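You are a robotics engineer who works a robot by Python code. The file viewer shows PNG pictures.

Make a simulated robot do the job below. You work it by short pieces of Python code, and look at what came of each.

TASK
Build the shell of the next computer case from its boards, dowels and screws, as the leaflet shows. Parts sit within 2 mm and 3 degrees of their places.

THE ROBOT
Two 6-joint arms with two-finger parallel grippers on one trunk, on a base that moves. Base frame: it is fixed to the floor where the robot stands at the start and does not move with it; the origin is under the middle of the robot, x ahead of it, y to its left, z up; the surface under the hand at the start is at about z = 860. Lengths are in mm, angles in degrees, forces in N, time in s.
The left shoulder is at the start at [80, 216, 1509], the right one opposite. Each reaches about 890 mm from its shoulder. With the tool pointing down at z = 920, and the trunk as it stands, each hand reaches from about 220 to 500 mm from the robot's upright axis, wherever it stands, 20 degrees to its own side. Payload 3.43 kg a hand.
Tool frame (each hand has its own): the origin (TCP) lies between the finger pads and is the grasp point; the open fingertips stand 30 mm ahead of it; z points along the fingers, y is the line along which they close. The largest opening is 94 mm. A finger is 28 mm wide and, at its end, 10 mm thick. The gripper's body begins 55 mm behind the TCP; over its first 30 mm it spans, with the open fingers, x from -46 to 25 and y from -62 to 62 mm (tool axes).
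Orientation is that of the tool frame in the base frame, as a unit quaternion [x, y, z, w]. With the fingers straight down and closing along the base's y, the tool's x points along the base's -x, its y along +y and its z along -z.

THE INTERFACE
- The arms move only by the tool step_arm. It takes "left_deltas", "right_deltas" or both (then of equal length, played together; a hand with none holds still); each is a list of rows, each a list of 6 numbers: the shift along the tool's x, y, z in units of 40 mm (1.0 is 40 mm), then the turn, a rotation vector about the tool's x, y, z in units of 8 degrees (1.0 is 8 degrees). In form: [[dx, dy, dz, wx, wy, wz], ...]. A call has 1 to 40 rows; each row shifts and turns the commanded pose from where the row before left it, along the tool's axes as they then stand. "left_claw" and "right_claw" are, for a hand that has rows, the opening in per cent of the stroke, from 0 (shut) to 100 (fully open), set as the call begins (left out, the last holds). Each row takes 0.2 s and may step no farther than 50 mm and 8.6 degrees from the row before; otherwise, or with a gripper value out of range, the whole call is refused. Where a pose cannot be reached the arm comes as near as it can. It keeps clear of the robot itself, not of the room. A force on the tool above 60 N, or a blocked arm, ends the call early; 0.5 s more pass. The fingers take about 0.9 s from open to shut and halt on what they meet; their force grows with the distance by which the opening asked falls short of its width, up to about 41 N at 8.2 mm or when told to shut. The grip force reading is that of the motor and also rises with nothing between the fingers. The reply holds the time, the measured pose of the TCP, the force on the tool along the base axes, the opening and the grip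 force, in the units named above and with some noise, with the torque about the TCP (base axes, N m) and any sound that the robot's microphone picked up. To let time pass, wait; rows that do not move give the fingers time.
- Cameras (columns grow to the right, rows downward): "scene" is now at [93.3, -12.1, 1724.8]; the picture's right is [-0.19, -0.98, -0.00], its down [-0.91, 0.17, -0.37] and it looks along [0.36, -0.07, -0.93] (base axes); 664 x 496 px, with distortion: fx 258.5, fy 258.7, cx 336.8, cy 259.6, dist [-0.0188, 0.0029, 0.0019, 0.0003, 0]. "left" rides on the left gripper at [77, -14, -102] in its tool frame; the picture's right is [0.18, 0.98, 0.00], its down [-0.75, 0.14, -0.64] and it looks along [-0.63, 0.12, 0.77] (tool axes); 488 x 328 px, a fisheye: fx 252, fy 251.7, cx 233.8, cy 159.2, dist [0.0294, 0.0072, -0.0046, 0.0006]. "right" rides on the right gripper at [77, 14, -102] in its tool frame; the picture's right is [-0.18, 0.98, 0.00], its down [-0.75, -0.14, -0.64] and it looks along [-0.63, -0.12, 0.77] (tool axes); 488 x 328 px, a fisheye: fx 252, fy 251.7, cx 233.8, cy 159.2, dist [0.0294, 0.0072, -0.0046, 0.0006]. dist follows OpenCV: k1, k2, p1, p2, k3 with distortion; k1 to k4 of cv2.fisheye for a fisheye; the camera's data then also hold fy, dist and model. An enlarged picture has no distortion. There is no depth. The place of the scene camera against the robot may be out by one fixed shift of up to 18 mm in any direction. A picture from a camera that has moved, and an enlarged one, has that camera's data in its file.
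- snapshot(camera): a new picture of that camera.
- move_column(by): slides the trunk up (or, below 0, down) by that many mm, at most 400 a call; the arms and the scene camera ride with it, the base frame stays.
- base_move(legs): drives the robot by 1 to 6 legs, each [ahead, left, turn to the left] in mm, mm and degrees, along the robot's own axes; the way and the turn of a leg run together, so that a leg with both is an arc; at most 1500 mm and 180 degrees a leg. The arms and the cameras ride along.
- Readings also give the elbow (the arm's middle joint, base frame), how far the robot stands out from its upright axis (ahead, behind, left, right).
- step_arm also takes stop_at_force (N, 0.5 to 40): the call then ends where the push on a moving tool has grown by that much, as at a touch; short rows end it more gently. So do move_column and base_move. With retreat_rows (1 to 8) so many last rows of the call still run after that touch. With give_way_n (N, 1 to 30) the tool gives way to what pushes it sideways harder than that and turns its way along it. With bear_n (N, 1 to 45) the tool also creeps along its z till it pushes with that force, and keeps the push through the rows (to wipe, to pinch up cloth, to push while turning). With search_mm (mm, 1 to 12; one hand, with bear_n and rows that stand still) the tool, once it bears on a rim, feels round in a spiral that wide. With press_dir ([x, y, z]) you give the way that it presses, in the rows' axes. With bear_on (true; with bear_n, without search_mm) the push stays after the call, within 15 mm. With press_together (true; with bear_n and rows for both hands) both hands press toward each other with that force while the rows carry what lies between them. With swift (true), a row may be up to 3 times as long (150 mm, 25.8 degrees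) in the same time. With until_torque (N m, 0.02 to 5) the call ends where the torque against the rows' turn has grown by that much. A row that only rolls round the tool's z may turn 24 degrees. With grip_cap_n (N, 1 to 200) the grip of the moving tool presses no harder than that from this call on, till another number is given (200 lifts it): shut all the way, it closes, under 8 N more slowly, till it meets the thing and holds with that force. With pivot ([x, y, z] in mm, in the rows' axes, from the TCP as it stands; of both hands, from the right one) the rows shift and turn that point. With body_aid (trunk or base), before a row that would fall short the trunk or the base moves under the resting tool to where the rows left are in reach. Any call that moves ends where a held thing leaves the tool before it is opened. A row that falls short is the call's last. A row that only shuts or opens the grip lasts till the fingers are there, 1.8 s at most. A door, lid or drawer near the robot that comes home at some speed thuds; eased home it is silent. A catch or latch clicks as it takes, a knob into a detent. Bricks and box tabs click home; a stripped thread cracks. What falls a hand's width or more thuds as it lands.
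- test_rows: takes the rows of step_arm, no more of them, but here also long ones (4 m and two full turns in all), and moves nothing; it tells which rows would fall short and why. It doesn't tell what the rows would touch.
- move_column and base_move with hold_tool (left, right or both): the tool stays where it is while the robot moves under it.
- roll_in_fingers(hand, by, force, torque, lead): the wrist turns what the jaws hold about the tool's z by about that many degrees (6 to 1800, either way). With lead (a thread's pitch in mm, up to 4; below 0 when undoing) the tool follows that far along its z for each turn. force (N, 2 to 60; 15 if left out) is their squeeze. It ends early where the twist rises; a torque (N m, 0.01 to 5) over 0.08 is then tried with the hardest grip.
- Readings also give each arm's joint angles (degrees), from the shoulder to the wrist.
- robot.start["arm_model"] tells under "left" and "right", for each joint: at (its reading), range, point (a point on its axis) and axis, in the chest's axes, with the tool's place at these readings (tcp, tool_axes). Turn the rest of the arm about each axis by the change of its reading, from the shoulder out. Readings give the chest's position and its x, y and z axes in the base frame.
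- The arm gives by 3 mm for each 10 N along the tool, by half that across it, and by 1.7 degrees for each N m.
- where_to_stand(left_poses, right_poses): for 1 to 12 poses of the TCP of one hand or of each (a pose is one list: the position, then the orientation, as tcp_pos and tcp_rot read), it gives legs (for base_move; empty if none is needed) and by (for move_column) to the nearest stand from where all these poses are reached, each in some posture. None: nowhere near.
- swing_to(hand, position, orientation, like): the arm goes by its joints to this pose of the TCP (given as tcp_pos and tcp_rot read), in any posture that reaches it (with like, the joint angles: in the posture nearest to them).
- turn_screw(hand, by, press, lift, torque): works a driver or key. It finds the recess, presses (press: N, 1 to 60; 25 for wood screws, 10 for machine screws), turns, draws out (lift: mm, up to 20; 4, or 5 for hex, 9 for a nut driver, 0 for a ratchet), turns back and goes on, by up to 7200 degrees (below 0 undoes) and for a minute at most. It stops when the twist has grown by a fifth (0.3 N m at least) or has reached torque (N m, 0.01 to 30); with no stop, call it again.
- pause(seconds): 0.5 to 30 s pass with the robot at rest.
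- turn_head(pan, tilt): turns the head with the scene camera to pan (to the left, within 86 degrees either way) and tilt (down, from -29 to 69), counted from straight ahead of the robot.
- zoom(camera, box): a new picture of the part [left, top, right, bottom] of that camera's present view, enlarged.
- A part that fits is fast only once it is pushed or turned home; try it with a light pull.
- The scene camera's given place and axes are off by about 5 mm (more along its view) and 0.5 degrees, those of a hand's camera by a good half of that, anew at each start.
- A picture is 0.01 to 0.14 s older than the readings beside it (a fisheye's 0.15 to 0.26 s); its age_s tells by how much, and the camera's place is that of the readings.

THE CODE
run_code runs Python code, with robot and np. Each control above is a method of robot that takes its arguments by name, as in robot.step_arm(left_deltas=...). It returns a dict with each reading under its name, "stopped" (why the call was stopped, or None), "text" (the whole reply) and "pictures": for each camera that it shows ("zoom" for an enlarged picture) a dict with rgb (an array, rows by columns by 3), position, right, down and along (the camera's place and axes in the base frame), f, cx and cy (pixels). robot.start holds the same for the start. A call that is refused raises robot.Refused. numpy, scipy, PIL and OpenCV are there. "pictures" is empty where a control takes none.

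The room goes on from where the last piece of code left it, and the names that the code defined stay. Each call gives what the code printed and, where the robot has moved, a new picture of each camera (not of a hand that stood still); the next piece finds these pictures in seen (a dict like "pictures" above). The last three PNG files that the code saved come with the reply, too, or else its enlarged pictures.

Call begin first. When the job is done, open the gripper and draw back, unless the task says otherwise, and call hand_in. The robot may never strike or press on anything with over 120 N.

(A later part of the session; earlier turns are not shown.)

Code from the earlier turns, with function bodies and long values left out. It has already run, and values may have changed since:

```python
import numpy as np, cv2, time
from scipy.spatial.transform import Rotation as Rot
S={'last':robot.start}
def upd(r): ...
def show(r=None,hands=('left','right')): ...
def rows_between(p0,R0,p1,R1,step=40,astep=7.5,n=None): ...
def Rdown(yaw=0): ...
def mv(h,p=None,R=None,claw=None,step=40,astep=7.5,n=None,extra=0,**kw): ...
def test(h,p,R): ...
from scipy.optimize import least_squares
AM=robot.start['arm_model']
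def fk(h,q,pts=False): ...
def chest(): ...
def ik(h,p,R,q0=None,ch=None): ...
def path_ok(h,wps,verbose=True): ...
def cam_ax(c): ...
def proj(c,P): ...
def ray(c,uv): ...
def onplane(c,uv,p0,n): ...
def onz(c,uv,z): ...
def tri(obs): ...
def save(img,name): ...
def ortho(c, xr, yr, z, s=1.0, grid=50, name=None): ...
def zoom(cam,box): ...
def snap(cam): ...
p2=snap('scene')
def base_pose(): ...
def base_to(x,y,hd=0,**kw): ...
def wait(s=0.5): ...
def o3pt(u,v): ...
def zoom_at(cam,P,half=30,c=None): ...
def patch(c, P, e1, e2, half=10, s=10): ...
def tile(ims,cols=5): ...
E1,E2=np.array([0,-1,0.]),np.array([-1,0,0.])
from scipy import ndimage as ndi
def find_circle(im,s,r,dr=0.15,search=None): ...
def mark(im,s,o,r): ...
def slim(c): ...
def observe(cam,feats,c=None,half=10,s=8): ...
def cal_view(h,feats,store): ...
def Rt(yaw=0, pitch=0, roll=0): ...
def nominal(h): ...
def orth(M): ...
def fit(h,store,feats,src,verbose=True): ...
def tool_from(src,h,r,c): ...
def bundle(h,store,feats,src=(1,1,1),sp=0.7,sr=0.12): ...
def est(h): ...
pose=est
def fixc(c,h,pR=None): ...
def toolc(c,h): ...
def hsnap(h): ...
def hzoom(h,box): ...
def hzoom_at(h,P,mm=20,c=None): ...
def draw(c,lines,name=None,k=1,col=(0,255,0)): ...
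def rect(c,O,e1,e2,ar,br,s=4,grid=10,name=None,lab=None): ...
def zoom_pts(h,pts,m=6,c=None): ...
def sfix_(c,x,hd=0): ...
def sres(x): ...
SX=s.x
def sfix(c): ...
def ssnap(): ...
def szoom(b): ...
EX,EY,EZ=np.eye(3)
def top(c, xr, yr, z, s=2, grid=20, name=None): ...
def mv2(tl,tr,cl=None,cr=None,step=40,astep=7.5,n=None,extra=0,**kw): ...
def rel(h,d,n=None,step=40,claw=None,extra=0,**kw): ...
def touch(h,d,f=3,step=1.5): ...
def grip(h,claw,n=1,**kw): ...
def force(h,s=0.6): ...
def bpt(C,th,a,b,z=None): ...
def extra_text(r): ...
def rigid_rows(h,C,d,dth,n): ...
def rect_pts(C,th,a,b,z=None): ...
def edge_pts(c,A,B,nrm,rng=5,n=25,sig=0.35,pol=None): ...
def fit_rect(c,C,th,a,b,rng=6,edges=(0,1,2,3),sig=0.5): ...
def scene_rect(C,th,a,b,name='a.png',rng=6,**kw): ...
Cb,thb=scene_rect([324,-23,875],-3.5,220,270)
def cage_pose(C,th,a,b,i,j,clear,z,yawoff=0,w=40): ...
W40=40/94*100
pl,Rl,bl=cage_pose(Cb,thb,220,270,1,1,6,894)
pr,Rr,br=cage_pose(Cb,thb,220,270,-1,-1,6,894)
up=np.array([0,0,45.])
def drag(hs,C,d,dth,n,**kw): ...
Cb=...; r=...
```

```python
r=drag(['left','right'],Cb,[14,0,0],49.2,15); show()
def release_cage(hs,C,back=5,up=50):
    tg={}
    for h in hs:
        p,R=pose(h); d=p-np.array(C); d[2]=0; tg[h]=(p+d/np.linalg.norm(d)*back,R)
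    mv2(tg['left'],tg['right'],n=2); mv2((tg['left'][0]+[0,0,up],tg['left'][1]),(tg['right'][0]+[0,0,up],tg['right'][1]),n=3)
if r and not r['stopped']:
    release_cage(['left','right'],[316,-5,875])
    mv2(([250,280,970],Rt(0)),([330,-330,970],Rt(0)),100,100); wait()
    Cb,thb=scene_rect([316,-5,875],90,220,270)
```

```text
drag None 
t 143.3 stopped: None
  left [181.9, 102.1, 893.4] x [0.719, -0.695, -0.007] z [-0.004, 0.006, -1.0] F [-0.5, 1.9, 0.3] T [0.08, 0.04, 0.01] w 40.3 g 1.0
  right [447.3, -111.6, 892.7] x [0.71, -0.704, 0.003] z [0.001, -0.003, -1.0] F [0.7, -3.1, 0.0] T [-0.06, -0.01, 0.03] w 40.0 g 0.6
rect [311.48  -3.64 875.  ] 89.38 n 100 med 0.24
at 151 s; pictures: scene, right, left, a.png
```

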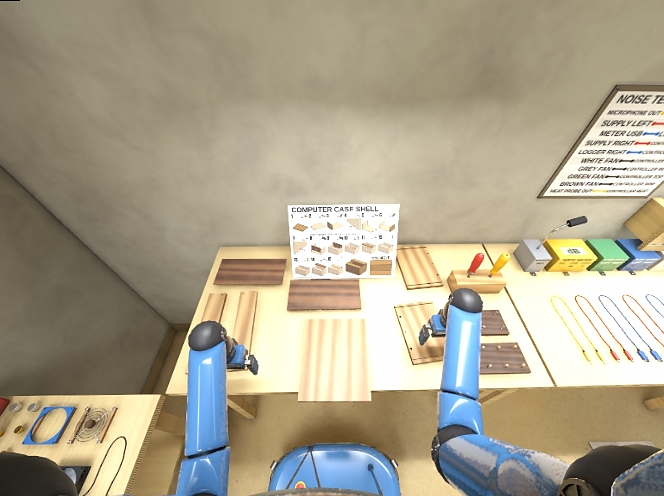

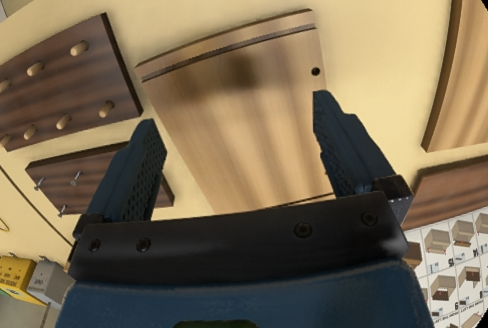

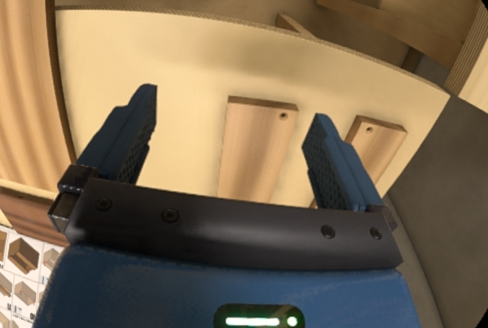

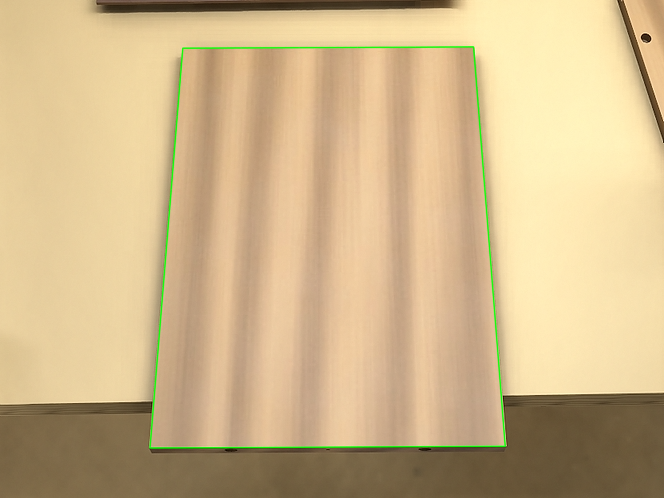

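```python
def Rax(z,x):
    z=np.array(z,float);z/=np.linalg.norm(z);x=np.array(x,float);x-=z*(z@x);x/=np.linalg.norm(x)
    return Rot.from_matrix(np.array([x,np.cross(z,x),z]).T)
def chs(x,y,hd,zc): return np.array([x,y,zc],float),Rot.from_euler('z',hd,degrees=True).as_matrix()
L1,L2,LT=364.3,319.8,205.0
def ik_all(h,p,R,ch):
    """closed form, elbow-down; gives both wrist solutions with their margins"""
    c,C=ch; sg=1 if h=='left' else -1
    pl=C.T@(np.array(p,float)-c); Rl=C.T@R.as_matrix(); W=pl-LT*Rl[:,2]; sh=np.array([79.7,215.6*sg,0.2]); d=W-sh
    rho=np.hypot(d[0],d[1]); D=np.linalg.norm(d); out=[]
    if D>L1+L2-1: return out
    for back in (0,1):
        az=np.arctan2(d[1],d[0])+np.pi*back; rr=-rho if back else rho; az=(az+np.pi)%(2*np.pi)-np.pi
        e=np.arccos(np.clip((D*D-L1*L1-L2*L2)/(2*L1*L2),-1,1)); a=np.arctan2(rr,-d[2])-np.arctan2(L2*np.sin(e),L1+L2*np.cos(e))
        q=np.array([np.degrees(az)*sg,np.degrees(a)-5.83,0,np.degrees(e)+12.46,0,0,0.])
        _,R0=fk(h,q); _,R4=fk(h,q+[0,0,0,0,10,0,0]); _,R5=fk(h,q+[0,0,0,0,0,10,0]); _,R6=fk(h,q+[0,0,0,0,0,0,10])
        a4,a5,a6=[Rot.from_matrix(X@R0.T).as_rotvec()/np.radians(10) for X in (R4,R5,R6)]
        out.append((q,R0,a4,a5,a6))
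    res=[]
    for q,R0,a4,a5,a6 in out:
        if abs(q[0])>125: continue
        for q40 in (0,90,-90,170,-170):
          for q50 in (-50,50):
            qq=q.copy();qq[4]=q40;qq[5]=q50
            pass
        res.append(q)
    return res
def ik_multi(h,p,R,ch,seeds=None):
    c,C=ch; sg=1 if h=='left' else -1; W=C.T@(np.array(p,float)-LT*R.apply([0,0,1])-c)-np.array([79.7,215.6*sg,0.2])
    if np.linalg.norm(W)>L1+L2-2: return []
    az=np.degrees(np.arctan2(W[1],W[0]))*sg; q,e,m=ik(h,p,R,[az,10,0,90,20,-60,0],ch)
    if e>1: q,e,m=ik(h,p,R,[az,10,0,90,-20,60,0],ch)
    if e>1: return []
    wr=lambda a:(a+180)%360-180; rg=np.array(AM[h]['range']); out=[]
    for qq in (q,q*[1,1,1,1,1,-1,1]+[0,0,0,0,180,0,180]):
        qq=wr(qq); out.append((qq,np.minimum(qq-rg[:,0],rg[:,1]-qq)[[0,1,3,4,5,6]].min()))
    return out
for st in ((-160,0,0,1360),(-200,100,-20,1360),(-200,200,-35,1360),(-230,200,-30,1300),(-220,150,-25,1260)):
    ch=chs(*st); print(st)
    for y in (58,-62):
        print('  L',y,[(q.round().tolist(),round(m)) for q,m in ik_multi('left',[461,y,893],Rt(0),ch) if m>-5])
        for nm,xx in (('top',EZ),('+y',EY),('-y',-EY)):
            s_=ik_multi('right',[110,y,867.5],Rax(EX,xx),ch); print('  R',y,nm,[(q.round().tolist(),round(m)) for q,m in s_ if m>-5])
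def p7(p,R): return [float(a) for a in list(p)+list(R.as_quat())]
print(robot.where_to_stand(left_poses=[p7([461,58,893],Rt(0)),p7([461,-62,893],Rt(0))],right_poses=[p7([100,58,867.5],Rax(EX,EY)),p7([100,-62,867.5],Rax(EX,EY)),p7([150,-62,867.5],Rax(EX,EY))])['text'])
```

```text
(-160, 0, 0, 1360)
  L 58 [([-16.0, 36.0, 0.0, 62.0, -0.0, -98.0, 16.0], 17)]
  R 58 top [([-93.0, -9.0, 0.0, 82.0, -89.0, -93.0, -73.0], 14), ([-93.0, -9.0, 0.0, 82.0, 91.0, 93.0, 107.0], 14)]
  R 58 +y [([-93.0, -9.0, 0.0, 82.0, 91.0, 93.0, 17.0], 14), ([-93.0, -9.0, 0.0, 82.0, -89.0, -93.0, -163.0], 9)]
  R 58 -y [([-93.0, -9.0, 0.0, 82.0, -89.0, -93.0, 17.0], 14), ([-93.0, -9.0, 0.0, 82.0, 91.0, 93.0, -163.0], 9)]
  L -62 [([-27.0, 47.0, 0.0, 41.0, -0.0, -89.0, 27.0], 26)]
  R -62 top [([-96.0, -26.0, 0.0, 95.0, -88.0, -95.0, -68.0], 11), ([-96.0, -26.0, 0.0, 95.0, 92.0, 95.0, 112.0], 11)]
  R -62 +y [([-96.0, -26.0, 0.0, 95.0, 92.0, 95.0, 22.0], 11), ([-96.0, -26.0, 0.0, 95.0, -88.0, -95.0, -158.0], 11)]
  R -62 -y [([-96.0, -26.0, 0.0, 95.0, -88.0, -95.0, 22.0], 11), ([-96.0, -26.0, 0.0, 95.0, 92.0, 95.0, -158.0], 11)]
(-200, 100, -20, 1360)
  L 58 [([-3.0, 35.0, 0.0, 64.0, -0.0, -99.0, 23.0], 16)]
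  R 58 top [([-81.0, -18.0, 0.0, 89.0, -100.0, -63.0, -69.0], 26), ([-81.0, -18.0, 0.0, 89.0, 80.0, 63.0, 111.0], 26)]
  R 58 +y [([-81.0, -18.0, 0.0, 89.0, 80.0, 63.0, 21.0], 26), ([-81.0, -18.0, 0.0, 89.0, -100.0, -63.0, -159.0], 13)]
  R 58 -y [([-81.0, -18.0, 0.0, 89.0, -100.0, -63.0, 21.0], 26), ([-81.0, -18.0, 0.0, 89.0, 80.0, 63.0, -159.0], 13)]
  L -62 [([-13.0, 49.0, 0.0, 38.0, -0.0, -87.0, 33.0], 28)]
  R -62 top [([-53.0, -30.0, 0.0, 97.0, -122.0, -40.0, -51.0], 36), ([-53.0, -30.0, 0.0, 97.0, 58.0, 40.0, 129.0], 36)]
  R -62 +y [([-53.0, -30.0, 0.0, 97.0, 58.0, 40.0, 39.0], 36), ([-53.0, -30.0, 0.0, 97.0, -122.0, -40.0, -141.0], 31)]
  R -62 -y [([-53.0, -30.0, 0.0, 97.0, -122.0, -40.0, 39.0], 36), ([-53.0, -30.0, 0.0, 97.0, 58.0, 40.0, -141.0], 31)]
(-200, 200, -35, 1360)
  L 58 [([5.0, 33.0, 0.0, 68.0, -0.0, -101.0, 30.0], 14)]
  R 58 top [([-61.0, -22.0, 0.0, 92.0, -125.0, -33.0, -50.0], 39), ([-61.0, -22.0, 0.0, 92.0, 55.0, 33.0, 130.0], 42)]
  R 58 +y [([-61.0, -22.0, 0.0, 92.0, 55.0, 33.0, 40.0], 44), ([-61.0, -22.0, 0.0, 92.0, -125.0, -33.0, -140.0], 32)]
  R 58 -y [([-61.0, -22.0, 0.0, 92.0, -125.0, -33.0, 40.0], 39), ([-61.0, -22.0, 0.0, 92.0, 55.0, 33.0, -140.0], 32)]
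  L -62 [([-5.0, 49.0, 0.0, 38.0, -0.0, -87.0, 40.0], 28)]
  R -62 top [([-21.0, -24.0, 0.0, 94.0, 146.0, -25.0, 32.0], 18), ([-21.0, -24.0, 0.0, 94.0, -34.0, 25.0, -148.0], 24)]
  R -62 +y [([-21.0, -24.0, 0.0, 94.0, 146.0, -25.0, -58.0], 18), ([-21.0, -24.0, 0.0, 94.0, -34.0, 25.0, 122.0], 42)]
  R -62 -y [([-21.0, -24.0, 0.0, 94.0, -34.0, 25.0, -58.0], 42), ([-21.0, -24.0, 0.0, 94.0, 146.0, -25.0, 122.0], 18)]
(-230, 200, -30, 1300)
  L 58 [([1.0, 43.0, 0.0, 61.0, -0.0, -104.0, 29.0], 11)]
  R 58 top [([-56.0, -24.0, 0.0, 105.0, 72.0, 27.0, 110.0], 42), ([-56.0, -24.0, 0.0, 105.0, -108.0, -27.0, -70.0], 42)]
  R 58 +y [([-56.0, -24.0, 0.0, 105.0, 72.0, 27.0, 20.0], 42), ([-56.0, -24.0, 0.0, 105.0, -108.0, -27.0, -160.0], 12)]
  R 58 -y [([-56.0, -24.0, 0.0, 105.0, -108.0, -27.0, 20.0], 42), ([-56.0, -24.0, 0.0, 105.0, 72.0, 27.0, -160.0], 12)]
  L -62 []
  R -62 top [([-18.0, -27.0, 0.0, 106.0, 131.0, -15.0, 48.0], 33), ([-18.0, -27.0, 0.0, 106.0, -49.0, 15.0, -132.0], 39)]
  R -62 +y [([-18.0, -27.0, 0.0, 106.0, 130.0, -15.0, -42.0], 34), ([-18.0, -27.0, 0.0, 106.0, -50.0, 15.0, 138.0], 34)]
  R -62 -y [([-18.0, -27.0, 0.0, 106.0, -49.0, 15.0, -42.0], 39), ([-18.0, -27.0, 0.0, 106.0, 131.0, -15.0, 138.0], 33)]
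(-220, 150, -25, 1260)
  L 58 [([-1.0, 42.0, 0.0, 70.0, -0.0, -112.0, 26.0], 3)]
  R 58 top [([-69.0, -25.0, 0.0, 113.0, -92.0, -44.0, -87.0], 34), ([-69.0, -25.0, 0.0, 113.0, 88.0, 44.0, 93.0], 34)]
  R 58 +y [([-69.0, -25.0, 0.0, 113.0, 88.0, 44.0, 3.0], 34)]
  R 58 -y [([-69.0, -25.0, 0.0, 113.0, -92.0, -44.0, 3.0], 34)]
  L -62 [([-11.0, 55.0, 0.0, 44.0, -0.0, -99.0, 36.0], 16)]
  R -62 top [([-32.0, -33.0, 0.0, 117.0, -131.0, -9.0, -49.0], 30), ([-32.0, -33.0, 0.0, 117.0, 49.0, 9.0, 131.0], 30)]
  R -62 +y [([-32.0, -33.0, 0.0, 117.0, 49.0, 9.0, 41.0], 30), ([-32.0, -33.0, 0.0, 117.0, -131.0, -9.0, -139.0], 30)]
  R -62 -y [([-32.0, -33.0, 0.0, 117.0, -131.0, -9.0, 41.0], 30), ([-32.0, -33.0, 0.0, 117.0, 49.0, 9.0, -139.0], 30)]
legs: None
by: None
at 151 s; pictures: scene
```

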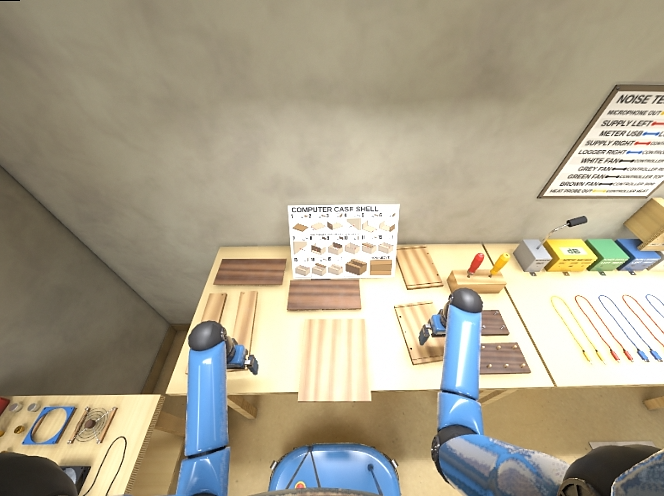

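```python
v=[([330,-400,1000],Rt(130,35,0))]; print(path_ok('right',v)); mv('right',*v[0]); wait()
cR=hzoom('right',[0,0,488,328]); save(np.rot90(cR['rgb'],2),'a.png')
cs=ssnap(); save(cv2.resize(cs['rgb'],None,fx=1.5,fy=1.5),'b.png')
c1=sfix_(p2,SX) 
print(onz(cs,[[163,395],[168,393],[135,450]],860))
```

```text
wp [ 330. -400. 1000.] q [  31.9    28.87    0.     60.41   12.07 -122.37 -158.64] worst -7.4
-7.372950007335064
[[201.95 532.26 860.  ]
 [207.54 518.74 860.  ]
 [ 62.86 554.6  860.  ]]
at 154 s; pictures: scene, right, a.png, b.png
```

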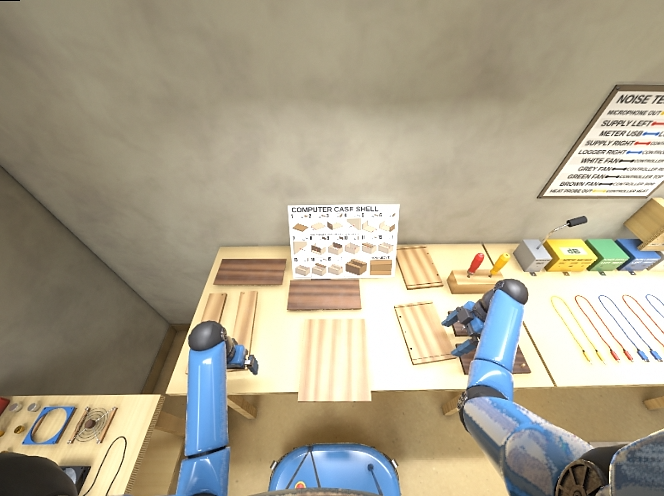

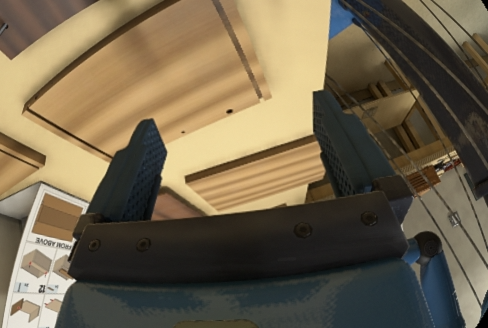

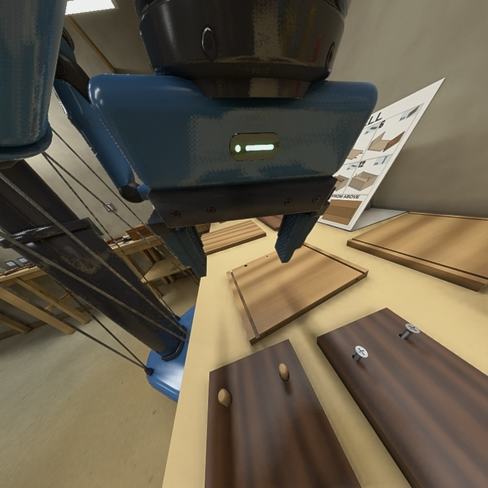

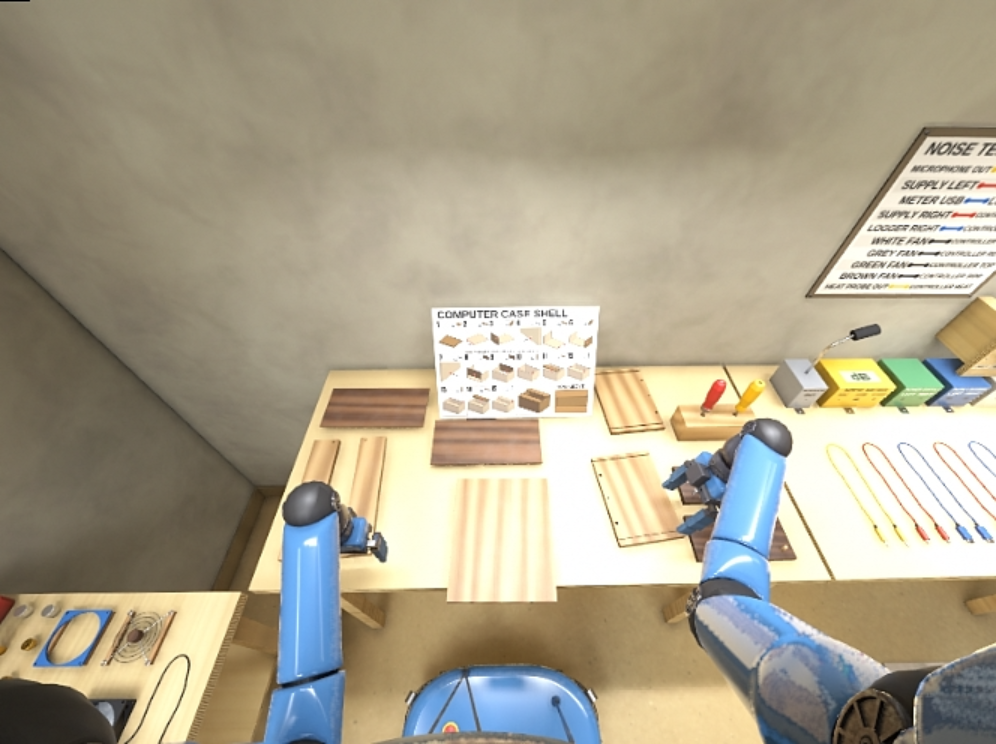

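```python
def go(h,wps,claw=None,minm=1.0,**kw):
    if isinstance(wps,tuple): wps=[wps]
    w=path_ok(h,wps,False)
    if w<minm:
        path_ok(h,wps,True); raise RuntimeError('path not in reach %.1f'%w)
    for p,R in wps:
        r=mv(h,p,R,claw,**kw); claw=None; t=extra_text(r)
        if t: print('  >',t)
        if r['stopped']: raise RuntimeError('stopped: '+r['stopped'])
        if 'out of reach' in t: raise RuntimeError(t)
    return r
go('right',([300,-330,980],Rt(0)),minm=-1)
base_to(-30,-100)
go('right',[([538,-306,940],Rt(0))],claw=100)
r=mv('right',[538,-306,893.5],Rt(0),n=12,stop_at_force=4); show()
```

```text
base [ -29.4 -100.1   -0.1] [-27.1, -100.2, -0.1]
t 164.6 stopped: None
  left [338.2, 174.0, 971.4] x [-1.0, -0.002, 0.0] z [0.0, -0.004, -1.0] F [0.0, -0.9, 0.5] T [-0.01, -0.03, -0.04] w 94.2 g 0.1
  right [536.8, -307.2, 892.2] x [-1.0, 0.004, -0.0] z [-0.0, -0.004, -1.0] F [-0.5, -0.4, 0.0] T [0.03, 0.0, -0.03] w 93.5 g 0.0
at 165 s; pictures: scene, right, left
```

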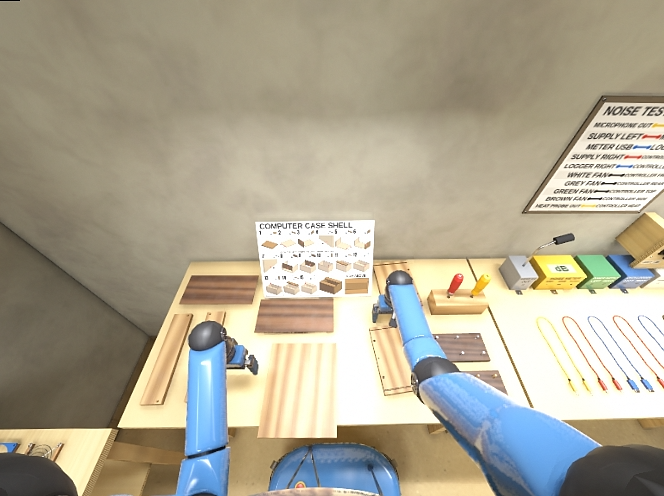

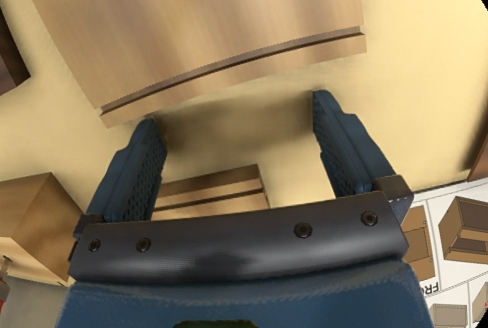

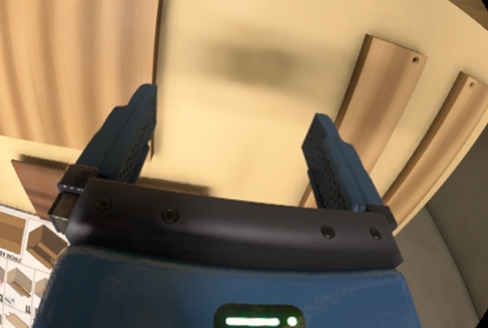

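```python
r=mv('right',[490,-307,893.5],Rt(0),step=6,stop_at_force=8); show(hands=['right'])
if not r['stopped']:
    r=mv('right',[390,-321,893.5],Rt(0),step=6,stop_at_force=8); show(hands=['right'])
    rel('right',[5,0,0]); rel('right',[0,0,70]); go('right',([330,-520,980],Rt(0))); wait()
    C1,th1=scene_rect([266,-321,875],0,220,150,rng=8)
```

```text
t 166.8 stopped: None
  right [493.0, -308.1, 893.6] x [-1.0, -0.01, 0.002] z [-0.002, -0.002, -1.0] F [-0.4, 0.4, 0.5] T [-0.01, 0.0, 0.04] w 93.5 g 0.1
t 171.3 stopped: None
  right [387.6, -320.7, 894.9] x [-1.0, 0.002, -0.002] z [0.002, -0.002, -1.0] F [0.9, 0.8, -0.4] T [-0.01, -0.05, 0.0] w 93.5 g 0.1
rect [ 263.48 -320.47  875.  ] -0.0 n 100 med 0.63
at 175 s; pictures: scene, right, a.png
```

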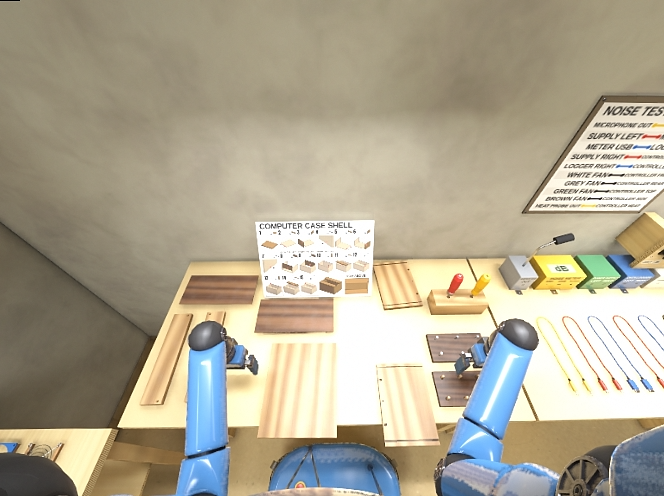

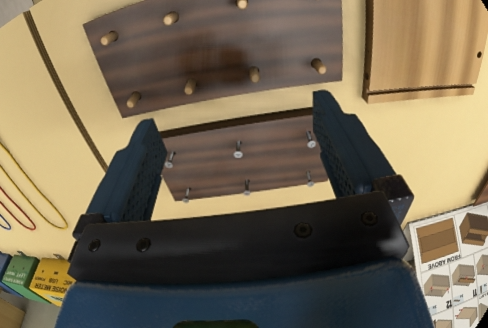

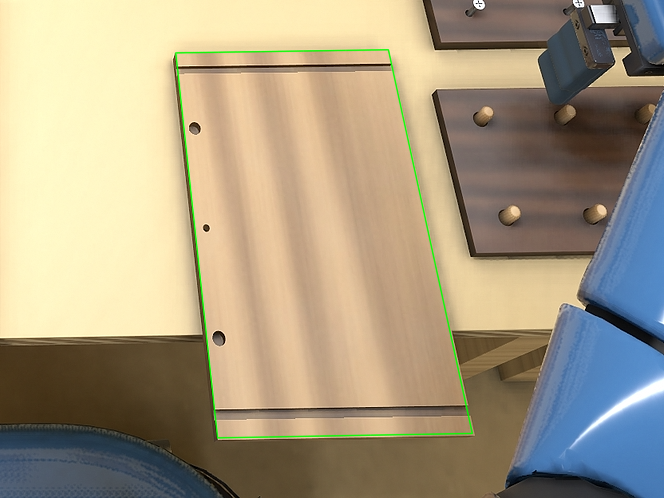

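```python
go('left',[([312,127,940],Rt(-90))],claw=100)
r=mv('left',[312,127,893.5],Rt(-90),n=12,stop_at_force=4)
if not r['stopped']:
    r=mv('left',[312,-118+110+14,893.5],Rt(-90),step=6,stop_at_force=8); show(hands=['left'])
    rel('left',[0,5,0]); rel('left',[0,0,70]); go('left',([380,180,970],Rt(0))); wait()
    Cb,thb=scene_rect([311.5,-118,875],90,220,270,rng=8)
# dowel tops
go('right',([330,-500,960],Rt(0,-10))); wait()
cD=hzoom('right',[60,0,420,150]); top(cD,(240,350),(-640,-415),893,4,10,'b.png');
```

```text
t 186.3 stopped: None
  left [312.3, 6.8, 894.2] x [0.003, 1.0, 0.0] z [0.0, 0.0, -1.0] F [-1.0, 2.2, 0.8] T [0.05, 0.01, -0.01] w 94.2 g 0.1
rect [ 312.17 -116.26  875.  ] 90.02 n 100 med 0.38
at 193 s; pictures: scene, right, left, a.png, b.png
```

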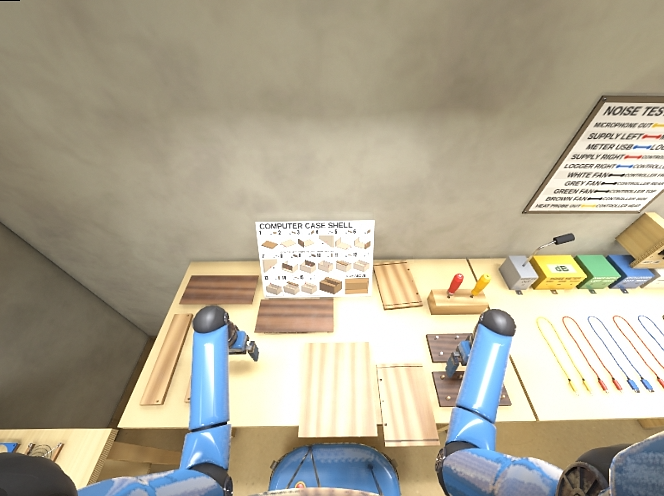

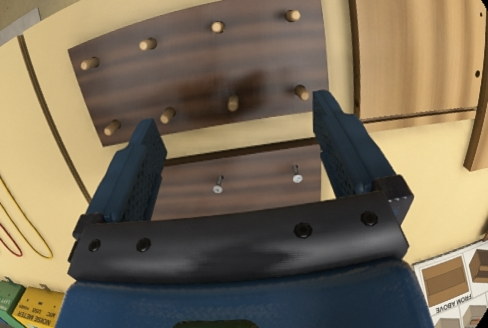

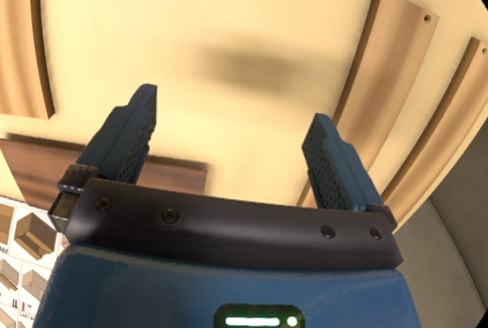

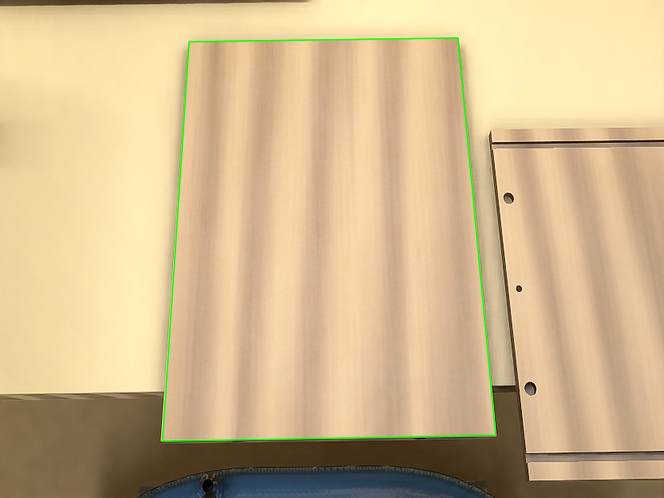

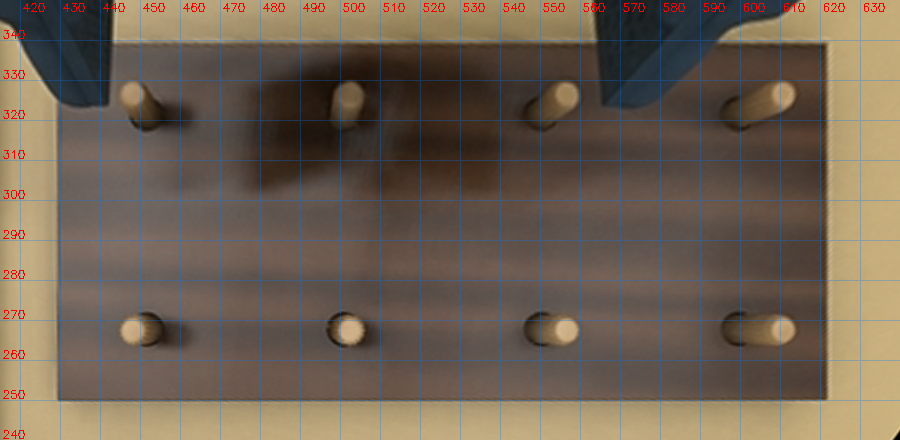

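```python
def circ_obs(h,P,r,e1=E1,e2=E2,half=9,s=10,dr=0.12,search=4,c=None):
    zz=hzoom_at(h,P,half*1.2,c); im=patch(zz,P,e1,e2,half,s); o,rr,sc,res=find_circle(im,s,r,dr,search=search)
    Pm=np.array(P)+o[0]*np.array(e1)+o[1]*np.array(e2)
    return dict(c=slim(zz),uv=proj(zz,Pm)[0],P=Pm,r=rr,sc=sc,im=mark(im,s,o,rr))
DW=[np.array([x,y,890.]) for x in(267.3,327.3) for y in(-447.4,-502.4,-557.4,-612.4)]
oA=[circ_obs('right',DW[k],3.1) for k in (0,1,2,4)]
go('right',([267,-470,950],Rt(0)),claw=60); wait()
oB=[circ_obs('right',DW[k],3.1) for k in (0,1,2,4)]
for a,b in zip(oA,oB): print(a['P'],round(a['r'],2),b['P'],round(b['r'],2),tri([(a['c'],a['uv']),(b['c'],b['uv'])]))
save(tile([o['im'] for o in oA+oB],4),'a.png')
```

```text
[ 267.64 -447.43  890.  ] 3.01 [ 267.56 -448.09  890.  ] 2.93 (array([ 267.56, -447.8 ,  890.25]), [0.32, 0.32])
[ 267.68 -502.57  890.  ] 2.96 [ 267.38 -503.09  890.  ] 2.92 (array([ 267.57, -502.86,  889.81]), [0.29, 0.29])
[ 267.69 -557.68  890.  ] 2.9 [ 267.39 -558.04  890.  ] 2.89 (array([ 267.6 , -558.02,  889.68]), [0.22, 0.22])
[ 327.8  -447.11  890.  ] 3.03 [ 327.58 -447.97  890.  ] 2.86 (array([ 327.58, -447.58,  890.24]), [0.43, 0.43])
at 194 s; pictures: scene, right, a.png
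```

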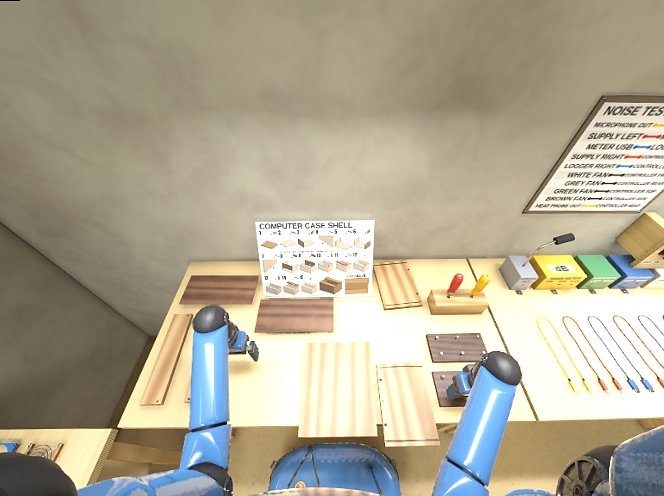

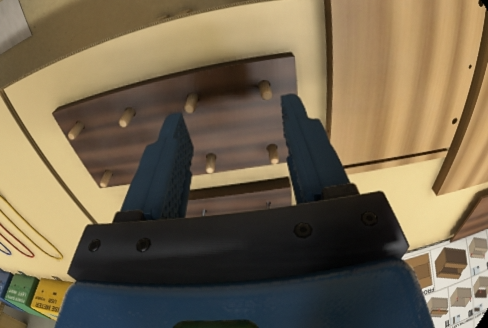

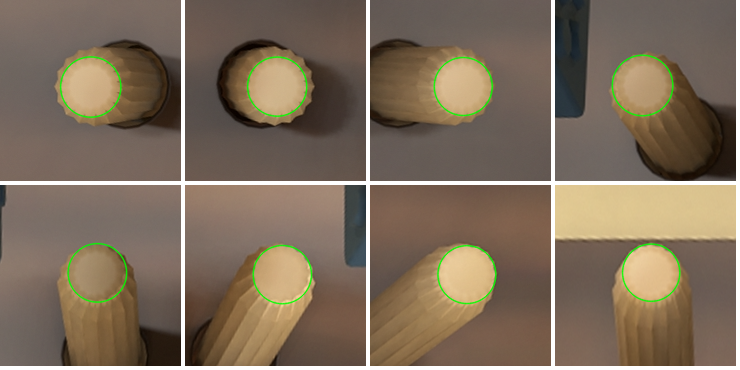

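```python
DW=[np.array([x,y,890.]) for x in(267.55,327.55) for y in(-447.8,-502.8,-557.8,-612.8)]
def settle(h,p,R,it=2,tol=0.6):
    for i in range(it):
        wait(); p0,R0=pose(h); e=np.linalg.norm(p0-p); a=np.degrees((R0.inv()*R).magnitude())
        if e<tol and a<0.2: break
        mv(h,p,R,n=1)
    else: wait()
def pick_dowel(k,h='right',depth=11,yaw=0):
    P=DW[k]; T=P+[0,0,30-depth]; R=Rt(yaw)
    go(h,(T+[0,0,20],R),claw=24); settle(h,T+[0,0,20],R,1)
    r=mv(h,T,R,n=6,stop_at_force=4); assert not r['stopped']
    for i in range(2):
        wait(); o=circ_obs(h,P,2.9,half=7,search=3); p,_=pose(h); d=o['P']-p; print('  offset',d,round(o['r'],2),round(o['sc'],3)); d[2]=0
        if np.linalg.norm(d)<0.35: break
        assert np.linalg.norm(d)<3
        rel(h,d)
    grip(h,0); F=force(h); print('  F',F)
    r=rel(h,[0,0,18],n=6,stop_at_force=10); assert not r['stopped']
    rel(h,[0,0,40]); wait(); show(hands=[h]); return o
def tool_zoom(h,P,mm=25):
    c=toolc(snap(h),h); d=np.linalg.norm(np.array(P)-c['position']); return toolc(zoom_at(h,P,max(20,mm*252/d),c),h)
def circle_pts(P,e1,e2,r,n=24): return np.array([np.array(P)+r*(np.cos(t)*np.array(e1)+np.sin(t)*np.array(e2)) for t in np.linspace(0,2*np.pi,n+1)])
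o=pick_dowel(0)
zz=tool_zoom('right',[0,0,34],22)
draw(zz,[circle_pts([0,0,19],EX,EY,2.9),circle_pts([0,0,47.9],EX,EY,4),circle_pts([0,0,49],EX,EY,2.9)],'a.png',2);
```

```text
offset [ -0.05  -1.47 -17.36] 2.84 0.053
  offset [  0.07   0.14 -18.2 ] 2.85 0.052
  grip right 6.2 40.3  
  F [0.14 0.15 0.14]
t 204.2 stopped: None
  right [268.0, -447.4, 967.0] x [-1.0, -0.0, 0.004] z [-0.004, 0.004, -1.0] F [0.7, 0.2, -0.2] T [0.0, 0.0, 0.0] w 6.2 g 41.0
at 204 s; pictures: scene, right, a.png
```

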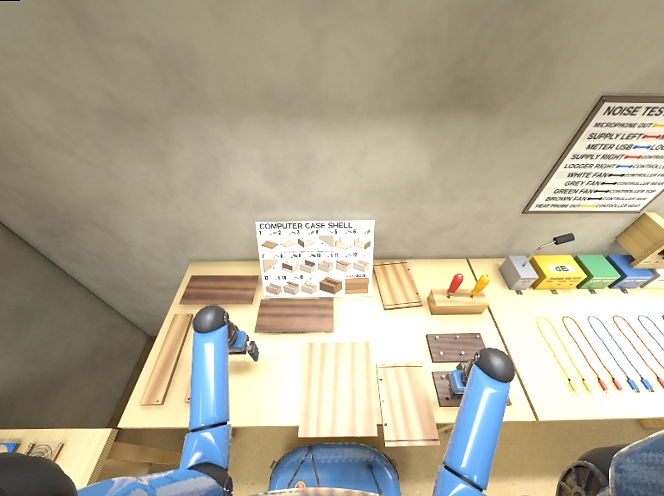

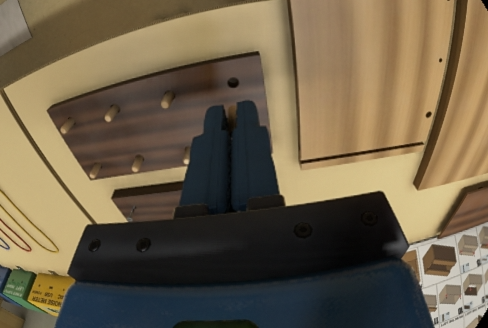

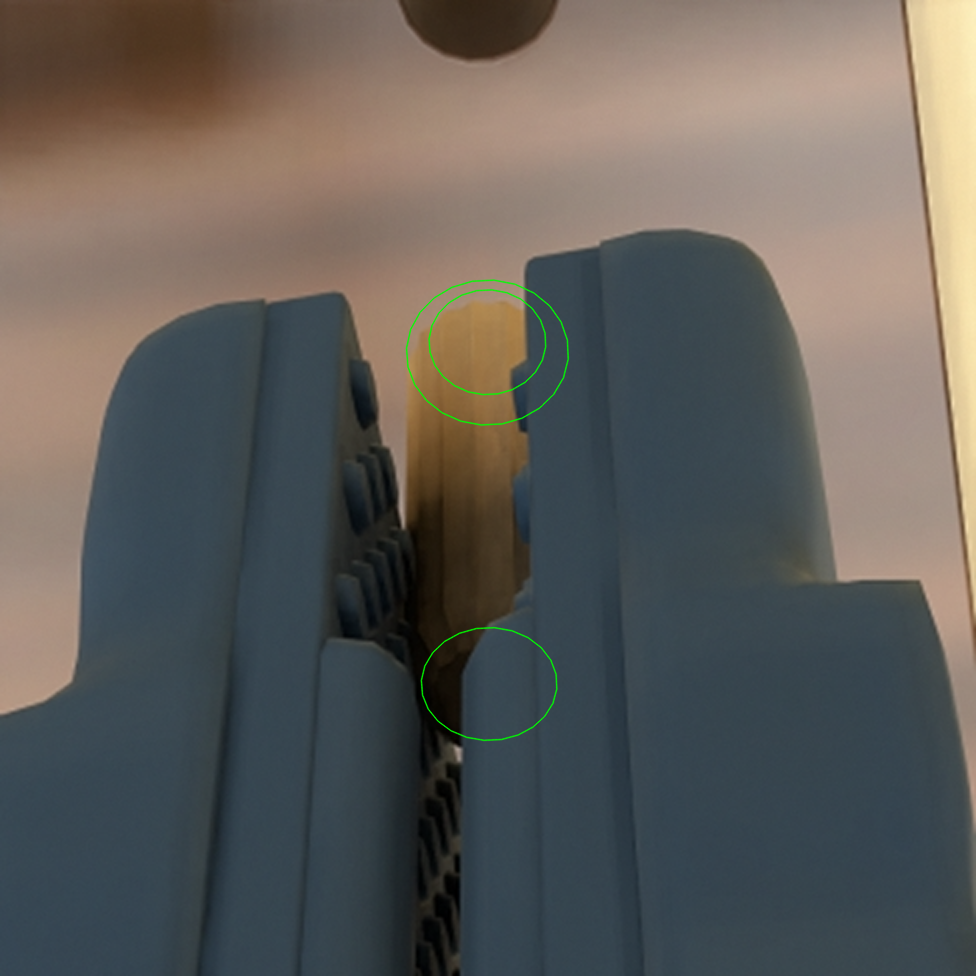

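```python
RH=Rax(EX,EZ)
def stance_report(st,Ls,Rs):
    ch=chs(*st); o=[]
    for h,PS in(('left',Ls),('right',Rs)):
        for p,R in PS:
            s_=[(q.round().astype(int)[[0,1,3,4,5,6]].tolist(),round(m)) for q,m in ik_multi(h,p,R,ch) if q[5]<0]
            W=ch[1].T@(np.array(p)-205*R.apply(EZ)-ch[0])
            o.append('   %s %s %s wrist(robot) %s'%(h[0],np.round(p).tolist(),s_,W[:2].round().tolist()))
    print(st); print('\n'.join(o))
for st in((-170,170,-45,1360),(-130,170,-55,1360),(-170,170,-45,1450),(-200,120,-35,1360)):
    stance_report(st,[([461,y,893],Rt(0)) for y in(-56,-176)],[([x,y,867.5],RH) for y in(-56,-176) for x in(100,)])
```

```text
(-170, 170, -45, 1360)
   l [461, -56, 893] [([8, 30, 73, 0, -103, 37], 12)] wrist(robot) [606.0, 286.0]
   l [461, -176, 893] [([-1, 48, 39, 0, -88, 46], 27)] wrist(robot) [691.0, 202.0]
   r [100.0, -56.0, 868.0] [([-39, -25, 94, 163, -22, 15], 1)] wrist(robot) [206.0, -114.0]
   r [100.0, -176.0, 868.0] [([-5, -18, 89, 111, -44, 62], 48)] wrist(robot) [291.0, -199.0]
(-130, 170, -55, 1360)
   l [461, -56, 893] [([17, 19, 90, 0, -109, 38], 6)] wrist(robot) [524.0, 354.0]
   l [461, -176, 893] [([7, 33, 68, 0, -101, 48], 14)] wrist(robot) [622.0, 286.0]
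   r [100.0, -56.0, 868.0] [([-42, -25, 94, 147, -25, 31], 17)] wrist(robot) [199.0, -109.0]
   r [100.0, -176.0, 868.0] [([-10, -17, 88, 107, -48, 65], 49)] wrist(robot) [298.0, -178.0]
(-170, 170, -45, 1450)
   l [461, -56, 893] [([8, 31, 55, 0, -86, 37], 29)] wrist(robot) [606.0, 286.0]
   l [461, -176, 893] [] wrist(robot) [691.0, 202.0]
   r [100.0, -56.0, 868.0] [([-39, -16, 68, 170, -38, 8], -6)] wrist(robot) [206.0, -114.0]
   r [100.0, -176.0, 868.0] [([-5, -9, 63, 125, -52, 41], 39)] wrist(robot) [291.0, -199.0]
(-200, 120, -35, 1360)
   l [461, -56, 893] [([2, 36, 62, 0, -98, 33], 17)] wrist(robot) [642.0, 235.0]
   l [461, -176, 893] [] wrist(robot) [711.0, 137.0]
   r [100.0, -56.0, 868.0] [([-52, -25, 94, -140, -27, -37], 24)] wrist(robot) [179.0, -90.0]
   r [100.0, -176.0, 868.0] [([-9, -24, 93, 126, -33, 49], 38)] wrist(robot) [248.0, -188.0]
at 204 s; pictures: none, as the robot has not moved
```

```python
def stance_report(st,Ls,Rs):
    ch=chs(*st); o=[]
    for h,PS in(('left',Ls),('right',Rs)):
        for p,R in PS:
            s_=[(q.round().astype(int)[[0,1,3,4,5,6]].tolist(),round(m)) for q,m in ik_multi(h,p,R,ch) if m>0]
            W=ch[1].T@(np.array(p)-205*R.apply(EZ)-ch[0])
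            o.append('   %s %s %s wrist(robot) %s'%(h[0],np.round(p).tolist(),s_,W[:2].round().tolist()))
    print(st); print('\n'.join(o))
for st in((-100,160,-55,1440),(-130,160,-50,1420),(-110,160,-55,1400)):
    stance_report(st,[([461,y,z_],Rt(0)) for y in(-56,-176) for z_ in (893,940)],[([x,y,867.5],RH) for y in(-56,-176) for x in(90,150)])
```

```text
(-100, 160, -55, 1440)
   l [461, -56, 893] [([16, 13, 84, 0, -97, 39], 18)] wrist(robot) [499.0, 336.0]
   l [461, -56, 940] [([16, 13, 92, 0, -105, 39], 10)] wrist(robot) [499.0, 336.0]
   l [461, -176, 893] [([6, 28, 62, 0, -90, 49], 25)] wrist(robot) [597.0, 267.0]
   l [461, -176, 940] [([6, 28, 71, 0, -98, 49], 17)] wrist(robot) [597.0, 267.0]
   r [90.0, -56.0, 868.0] [([-42, -23, 75, 159, -40, 16], 5), ([-42, -23, 75, -21, 40, -164], 8)] wrist(robot) [168.0, -136.0]
   r [150.0, -56.0, 868.0] [([-46, -15, 70, -15, 36, -168], 4)] wrist(robot) [203.0, -87.0]
   r [90.0, -176.0, 868.0] [([-3, -14, 69, 114, -60, 48], 50), ([-3, -14, 69, -66, 60, -132], 40)] wrist(robot) [267.0, -205.0]
   r [150.0, -176.0, 868.0] [([-15, -8, 64, 124, -51, 43], 40), ([-15, -8, 64, -56, 51, -137], 35)] wrist(robot) [301.0, -156.0]
(-130, 160, -50, 1420)
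   l [461, -56, 893] [([12, 20, 78, 0, -98, 38], 17)] wrist(robot) [545.0, 314.0]
   l [461, -56, 940] [([12, 20, 86, 0, -106, 38], 9)] wrist(robot) [545.0, 314.0]
   l [461, -176, 893] [([2, 36, 52, 0, -88, 48], 27)] wrist(robot) [637.0, 237.0]
   l [461, -176, 940] [([2, 35, 62, 0, -97, 48], 18)] wrist(robot) [637.0, 237.0]
   r [90.0, -56.0, 868.0] [([-43, -24, 80, -13, 34, -169], 3)] wrist(robot) [175.0, -127.0]
   r [150.0, -56.0, 868.0] [([-45, -16, 75, -10, 31, -172], 0)] wrist(robot) [214.0, -81.0]
   r [90.0, -176.0, 868.0] [([-3, -16, 75, 116, -54, 51], 48), ([-3, -16, 75, -64, 54, -129], 43)] wrist(robot) [267.0, -204.0]
   r [150.0, -176.0, 868.0] [([-14, -10, 70, 124, -45, 46], 40), ([-14, -10, 70, -56, 45, -134], 38)] wrist(robot) [306.0, -159.0]
(-110, 160, -55, 1400)
   l [461, -56, 893] [([17, 14, 89, 0, -104, 38], 11)] wrist(robot) [504.0, 344.0]
   l [461, -56, 940] [([17, 16, 96, 0, -112, 38], 3)] wrist(robot) [504.0, 344.0]
   l [461, -176, 893] [([6, 29, 68, 0, -96, 49], 19)] wrist(robot) [603.0, 275.0]
   l [461, -176, 940] [([6, 29, 75, 0, -104, 49], 11)] wrist(robot) [603.0, 275.0]
   r [90.0, -56.0, 868.0] [([-43, -26, 86, 157, -32, 20], 7), ([-43, -26, 86, -23, 32, -160], 12)] wrist(robot) [174.0, -128.0]
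   r [150.0, -56.0, 868.0] [([-47, -18, 81, 162, -28, 16], 2), ([-47, -18, 81, -18, 28, -164], 8)] wrist(robot) [208.0, -79.0]
   r [90.0, -176.0, 868.0] [([-6, -17, 81, 111, -55, 56], 49), ([-6, -17, 81, -69, 55, -124], 48)] wrist(robot) [272.0, -197.0]
   r [150.0, -176.0, 868.0] [([-17, -11, 76, 119, -45, 52], 45), ([-17, -11, 76, -61, 45, -128], 44)] wrist(robot) [307.0, -148.0]
at 204 s; pictures: none, as the robot has not moved
```

```python
go('right',([230,-400,975],Rt(0))); go('left',([370,150,975],Rt(0)))
base_to(-100,160,-57); show()
Rc180=Rax(-EZ,EX)   # fingers down, camera on the +x side
def pitchup(a): return Rot.from_euler('y',-a,degrees=True)*Rc180
wps=[([60,-250,960],Rt(-120)),([60,-230,950],Rc180),([70,-200,900],pitchup(45)),([90,-176,880],pitchup(90))]
print(path_ok('right',wps))
```

```text
> right hand out of reach, approached as far as the arm can: row 1 (row 1: the arm would meet the robot's body; short by 16.0 mm and 0.0 degrees)
Traceback (most recent call last):
  File "code42", line 2, in <module>
    go('right',([230,-400,975],Rt(0))); go('left',([370,150,975],Rt(0)))
    ~~^^^^^^^^^^^^^^^^^^^^^^^^^^^^^^^^
  File "code35", line 11, in go
    if 'out of reach' in t: raise RuntimeError(t)
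                            ^^^^^^^^^^^^^^^^^^^^^
RuntimeError: right hand out of reach, approached as far as the arm can: row 1 (row 1: the arm would meet the robot's body; short by 16.0 mm and 0.0 degrees)
at 205 s; pictures: scene, right
```

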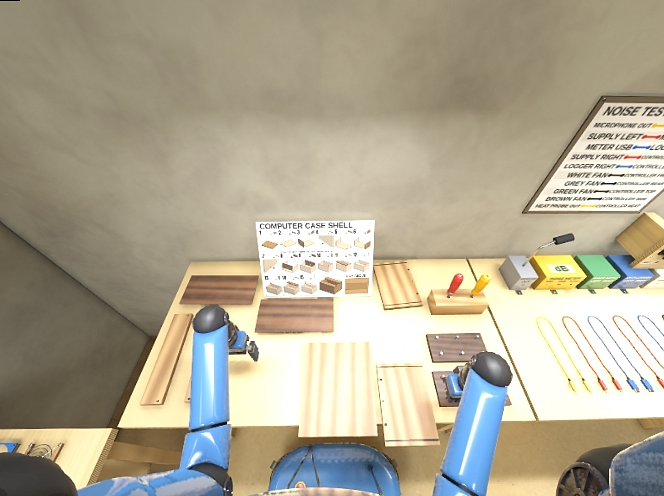

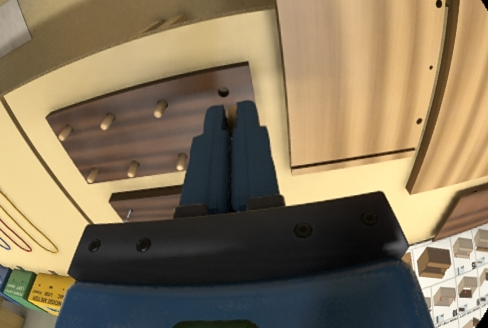

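```python
def test_path(h,wps):
    p0,R0=pose(h); rows=[]
    for p,R in wps:
        p=np.array(p,float); rows+=rows_between(p0,R0,p,R,150,30); p0,R0=p,R
    return robot.test_rows(**{h+'_deltas':rows[:40]})['text']
def go(h,wps,claw=None,minm=0.5,**kw):
    if isinstance(wps,tuple): wps=[wps]
    w=path_ok(h,wps,False); t=test_path(h,wps)
    if w<minm or 'every row is in reach' not in t:
        path_ok(h,wps,True); raise RuntimeError('path not in reach %.1f %s'%(w,t))
    for p,R in wps:
        r=mv(h,p,R,claw,**kw); claw=None; t=extra_text(r)
        if t: print('  >',t)
        if r['stopped']: raise RuntimeError('stopped: '+r['stopped'])
        if 'out of reach' in t: raise RuntimeError(t)
    return r
print(S['last']['right_joint angles'])
go('right',([310,-380,975],Rt(0))); go('left',([370,150,975],Rt(0)))
base_to(-100,160,-57); show()
Rc180=Rax(-EZ,EX)   # fingers down, camera on the +x side
def pitchup(a): return Rot.from_euler('y',-a,degrees=True)*Rc180
wps=[([0,-260,960],Rt(-120)),([20,-230,950],Rc180),([60,-200,900],pitchup(45)),([90,-176,880],pitchup(90))]
print(path_ok('right',wps),test_path('right',wps))
```

```text
[29.9, -18.0, 0.0, 118.2, 0.1, -100.4, -30.0]
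base [-99.2 163.6 -56.6] [-96.6, 163.2, -56.5]
t 212.4 stopped: None
  left [329.9, -30.5, 974.4] x [-0.555, 0.832, 0.005] z [-0.002, 0.005, -1.0] F [0.5, -0.4, 0.1] T [0.03, 0.03, 0.01] w 94.2 g 0.0
  right [-143.7, -274.4, 973.7] x [-0.552, 0.834, -0.001] z [-0.001, -0.002, -1.0] F [0.7, -0.6, -1.1] T [0.02, 0.02, -0.01] w 6.2 g 41.0
  wp [   0. -260.  960.] q [ -11.15   -3.36    0.    103.88    0.   -100.52   74.6 ] worst 12.9
  wp [  20. -230.  950.] q [-17.31  -4.29   0.   103.06   0.   -98.76 140.76] worst 12.9
  wp [  60. -200.  900.] q [ -6.63 -16.75   0.    94.28  42.42 -53.33 111.34] worst 12.9
  wp [  90. -176.  880.] q [ -4.41  -3.57   0.    44.74 120.34 -66.17  34.62] worst 12.9
12.850805856717443 every row is in reach
at 212 s; pictures: scene, right, left
```

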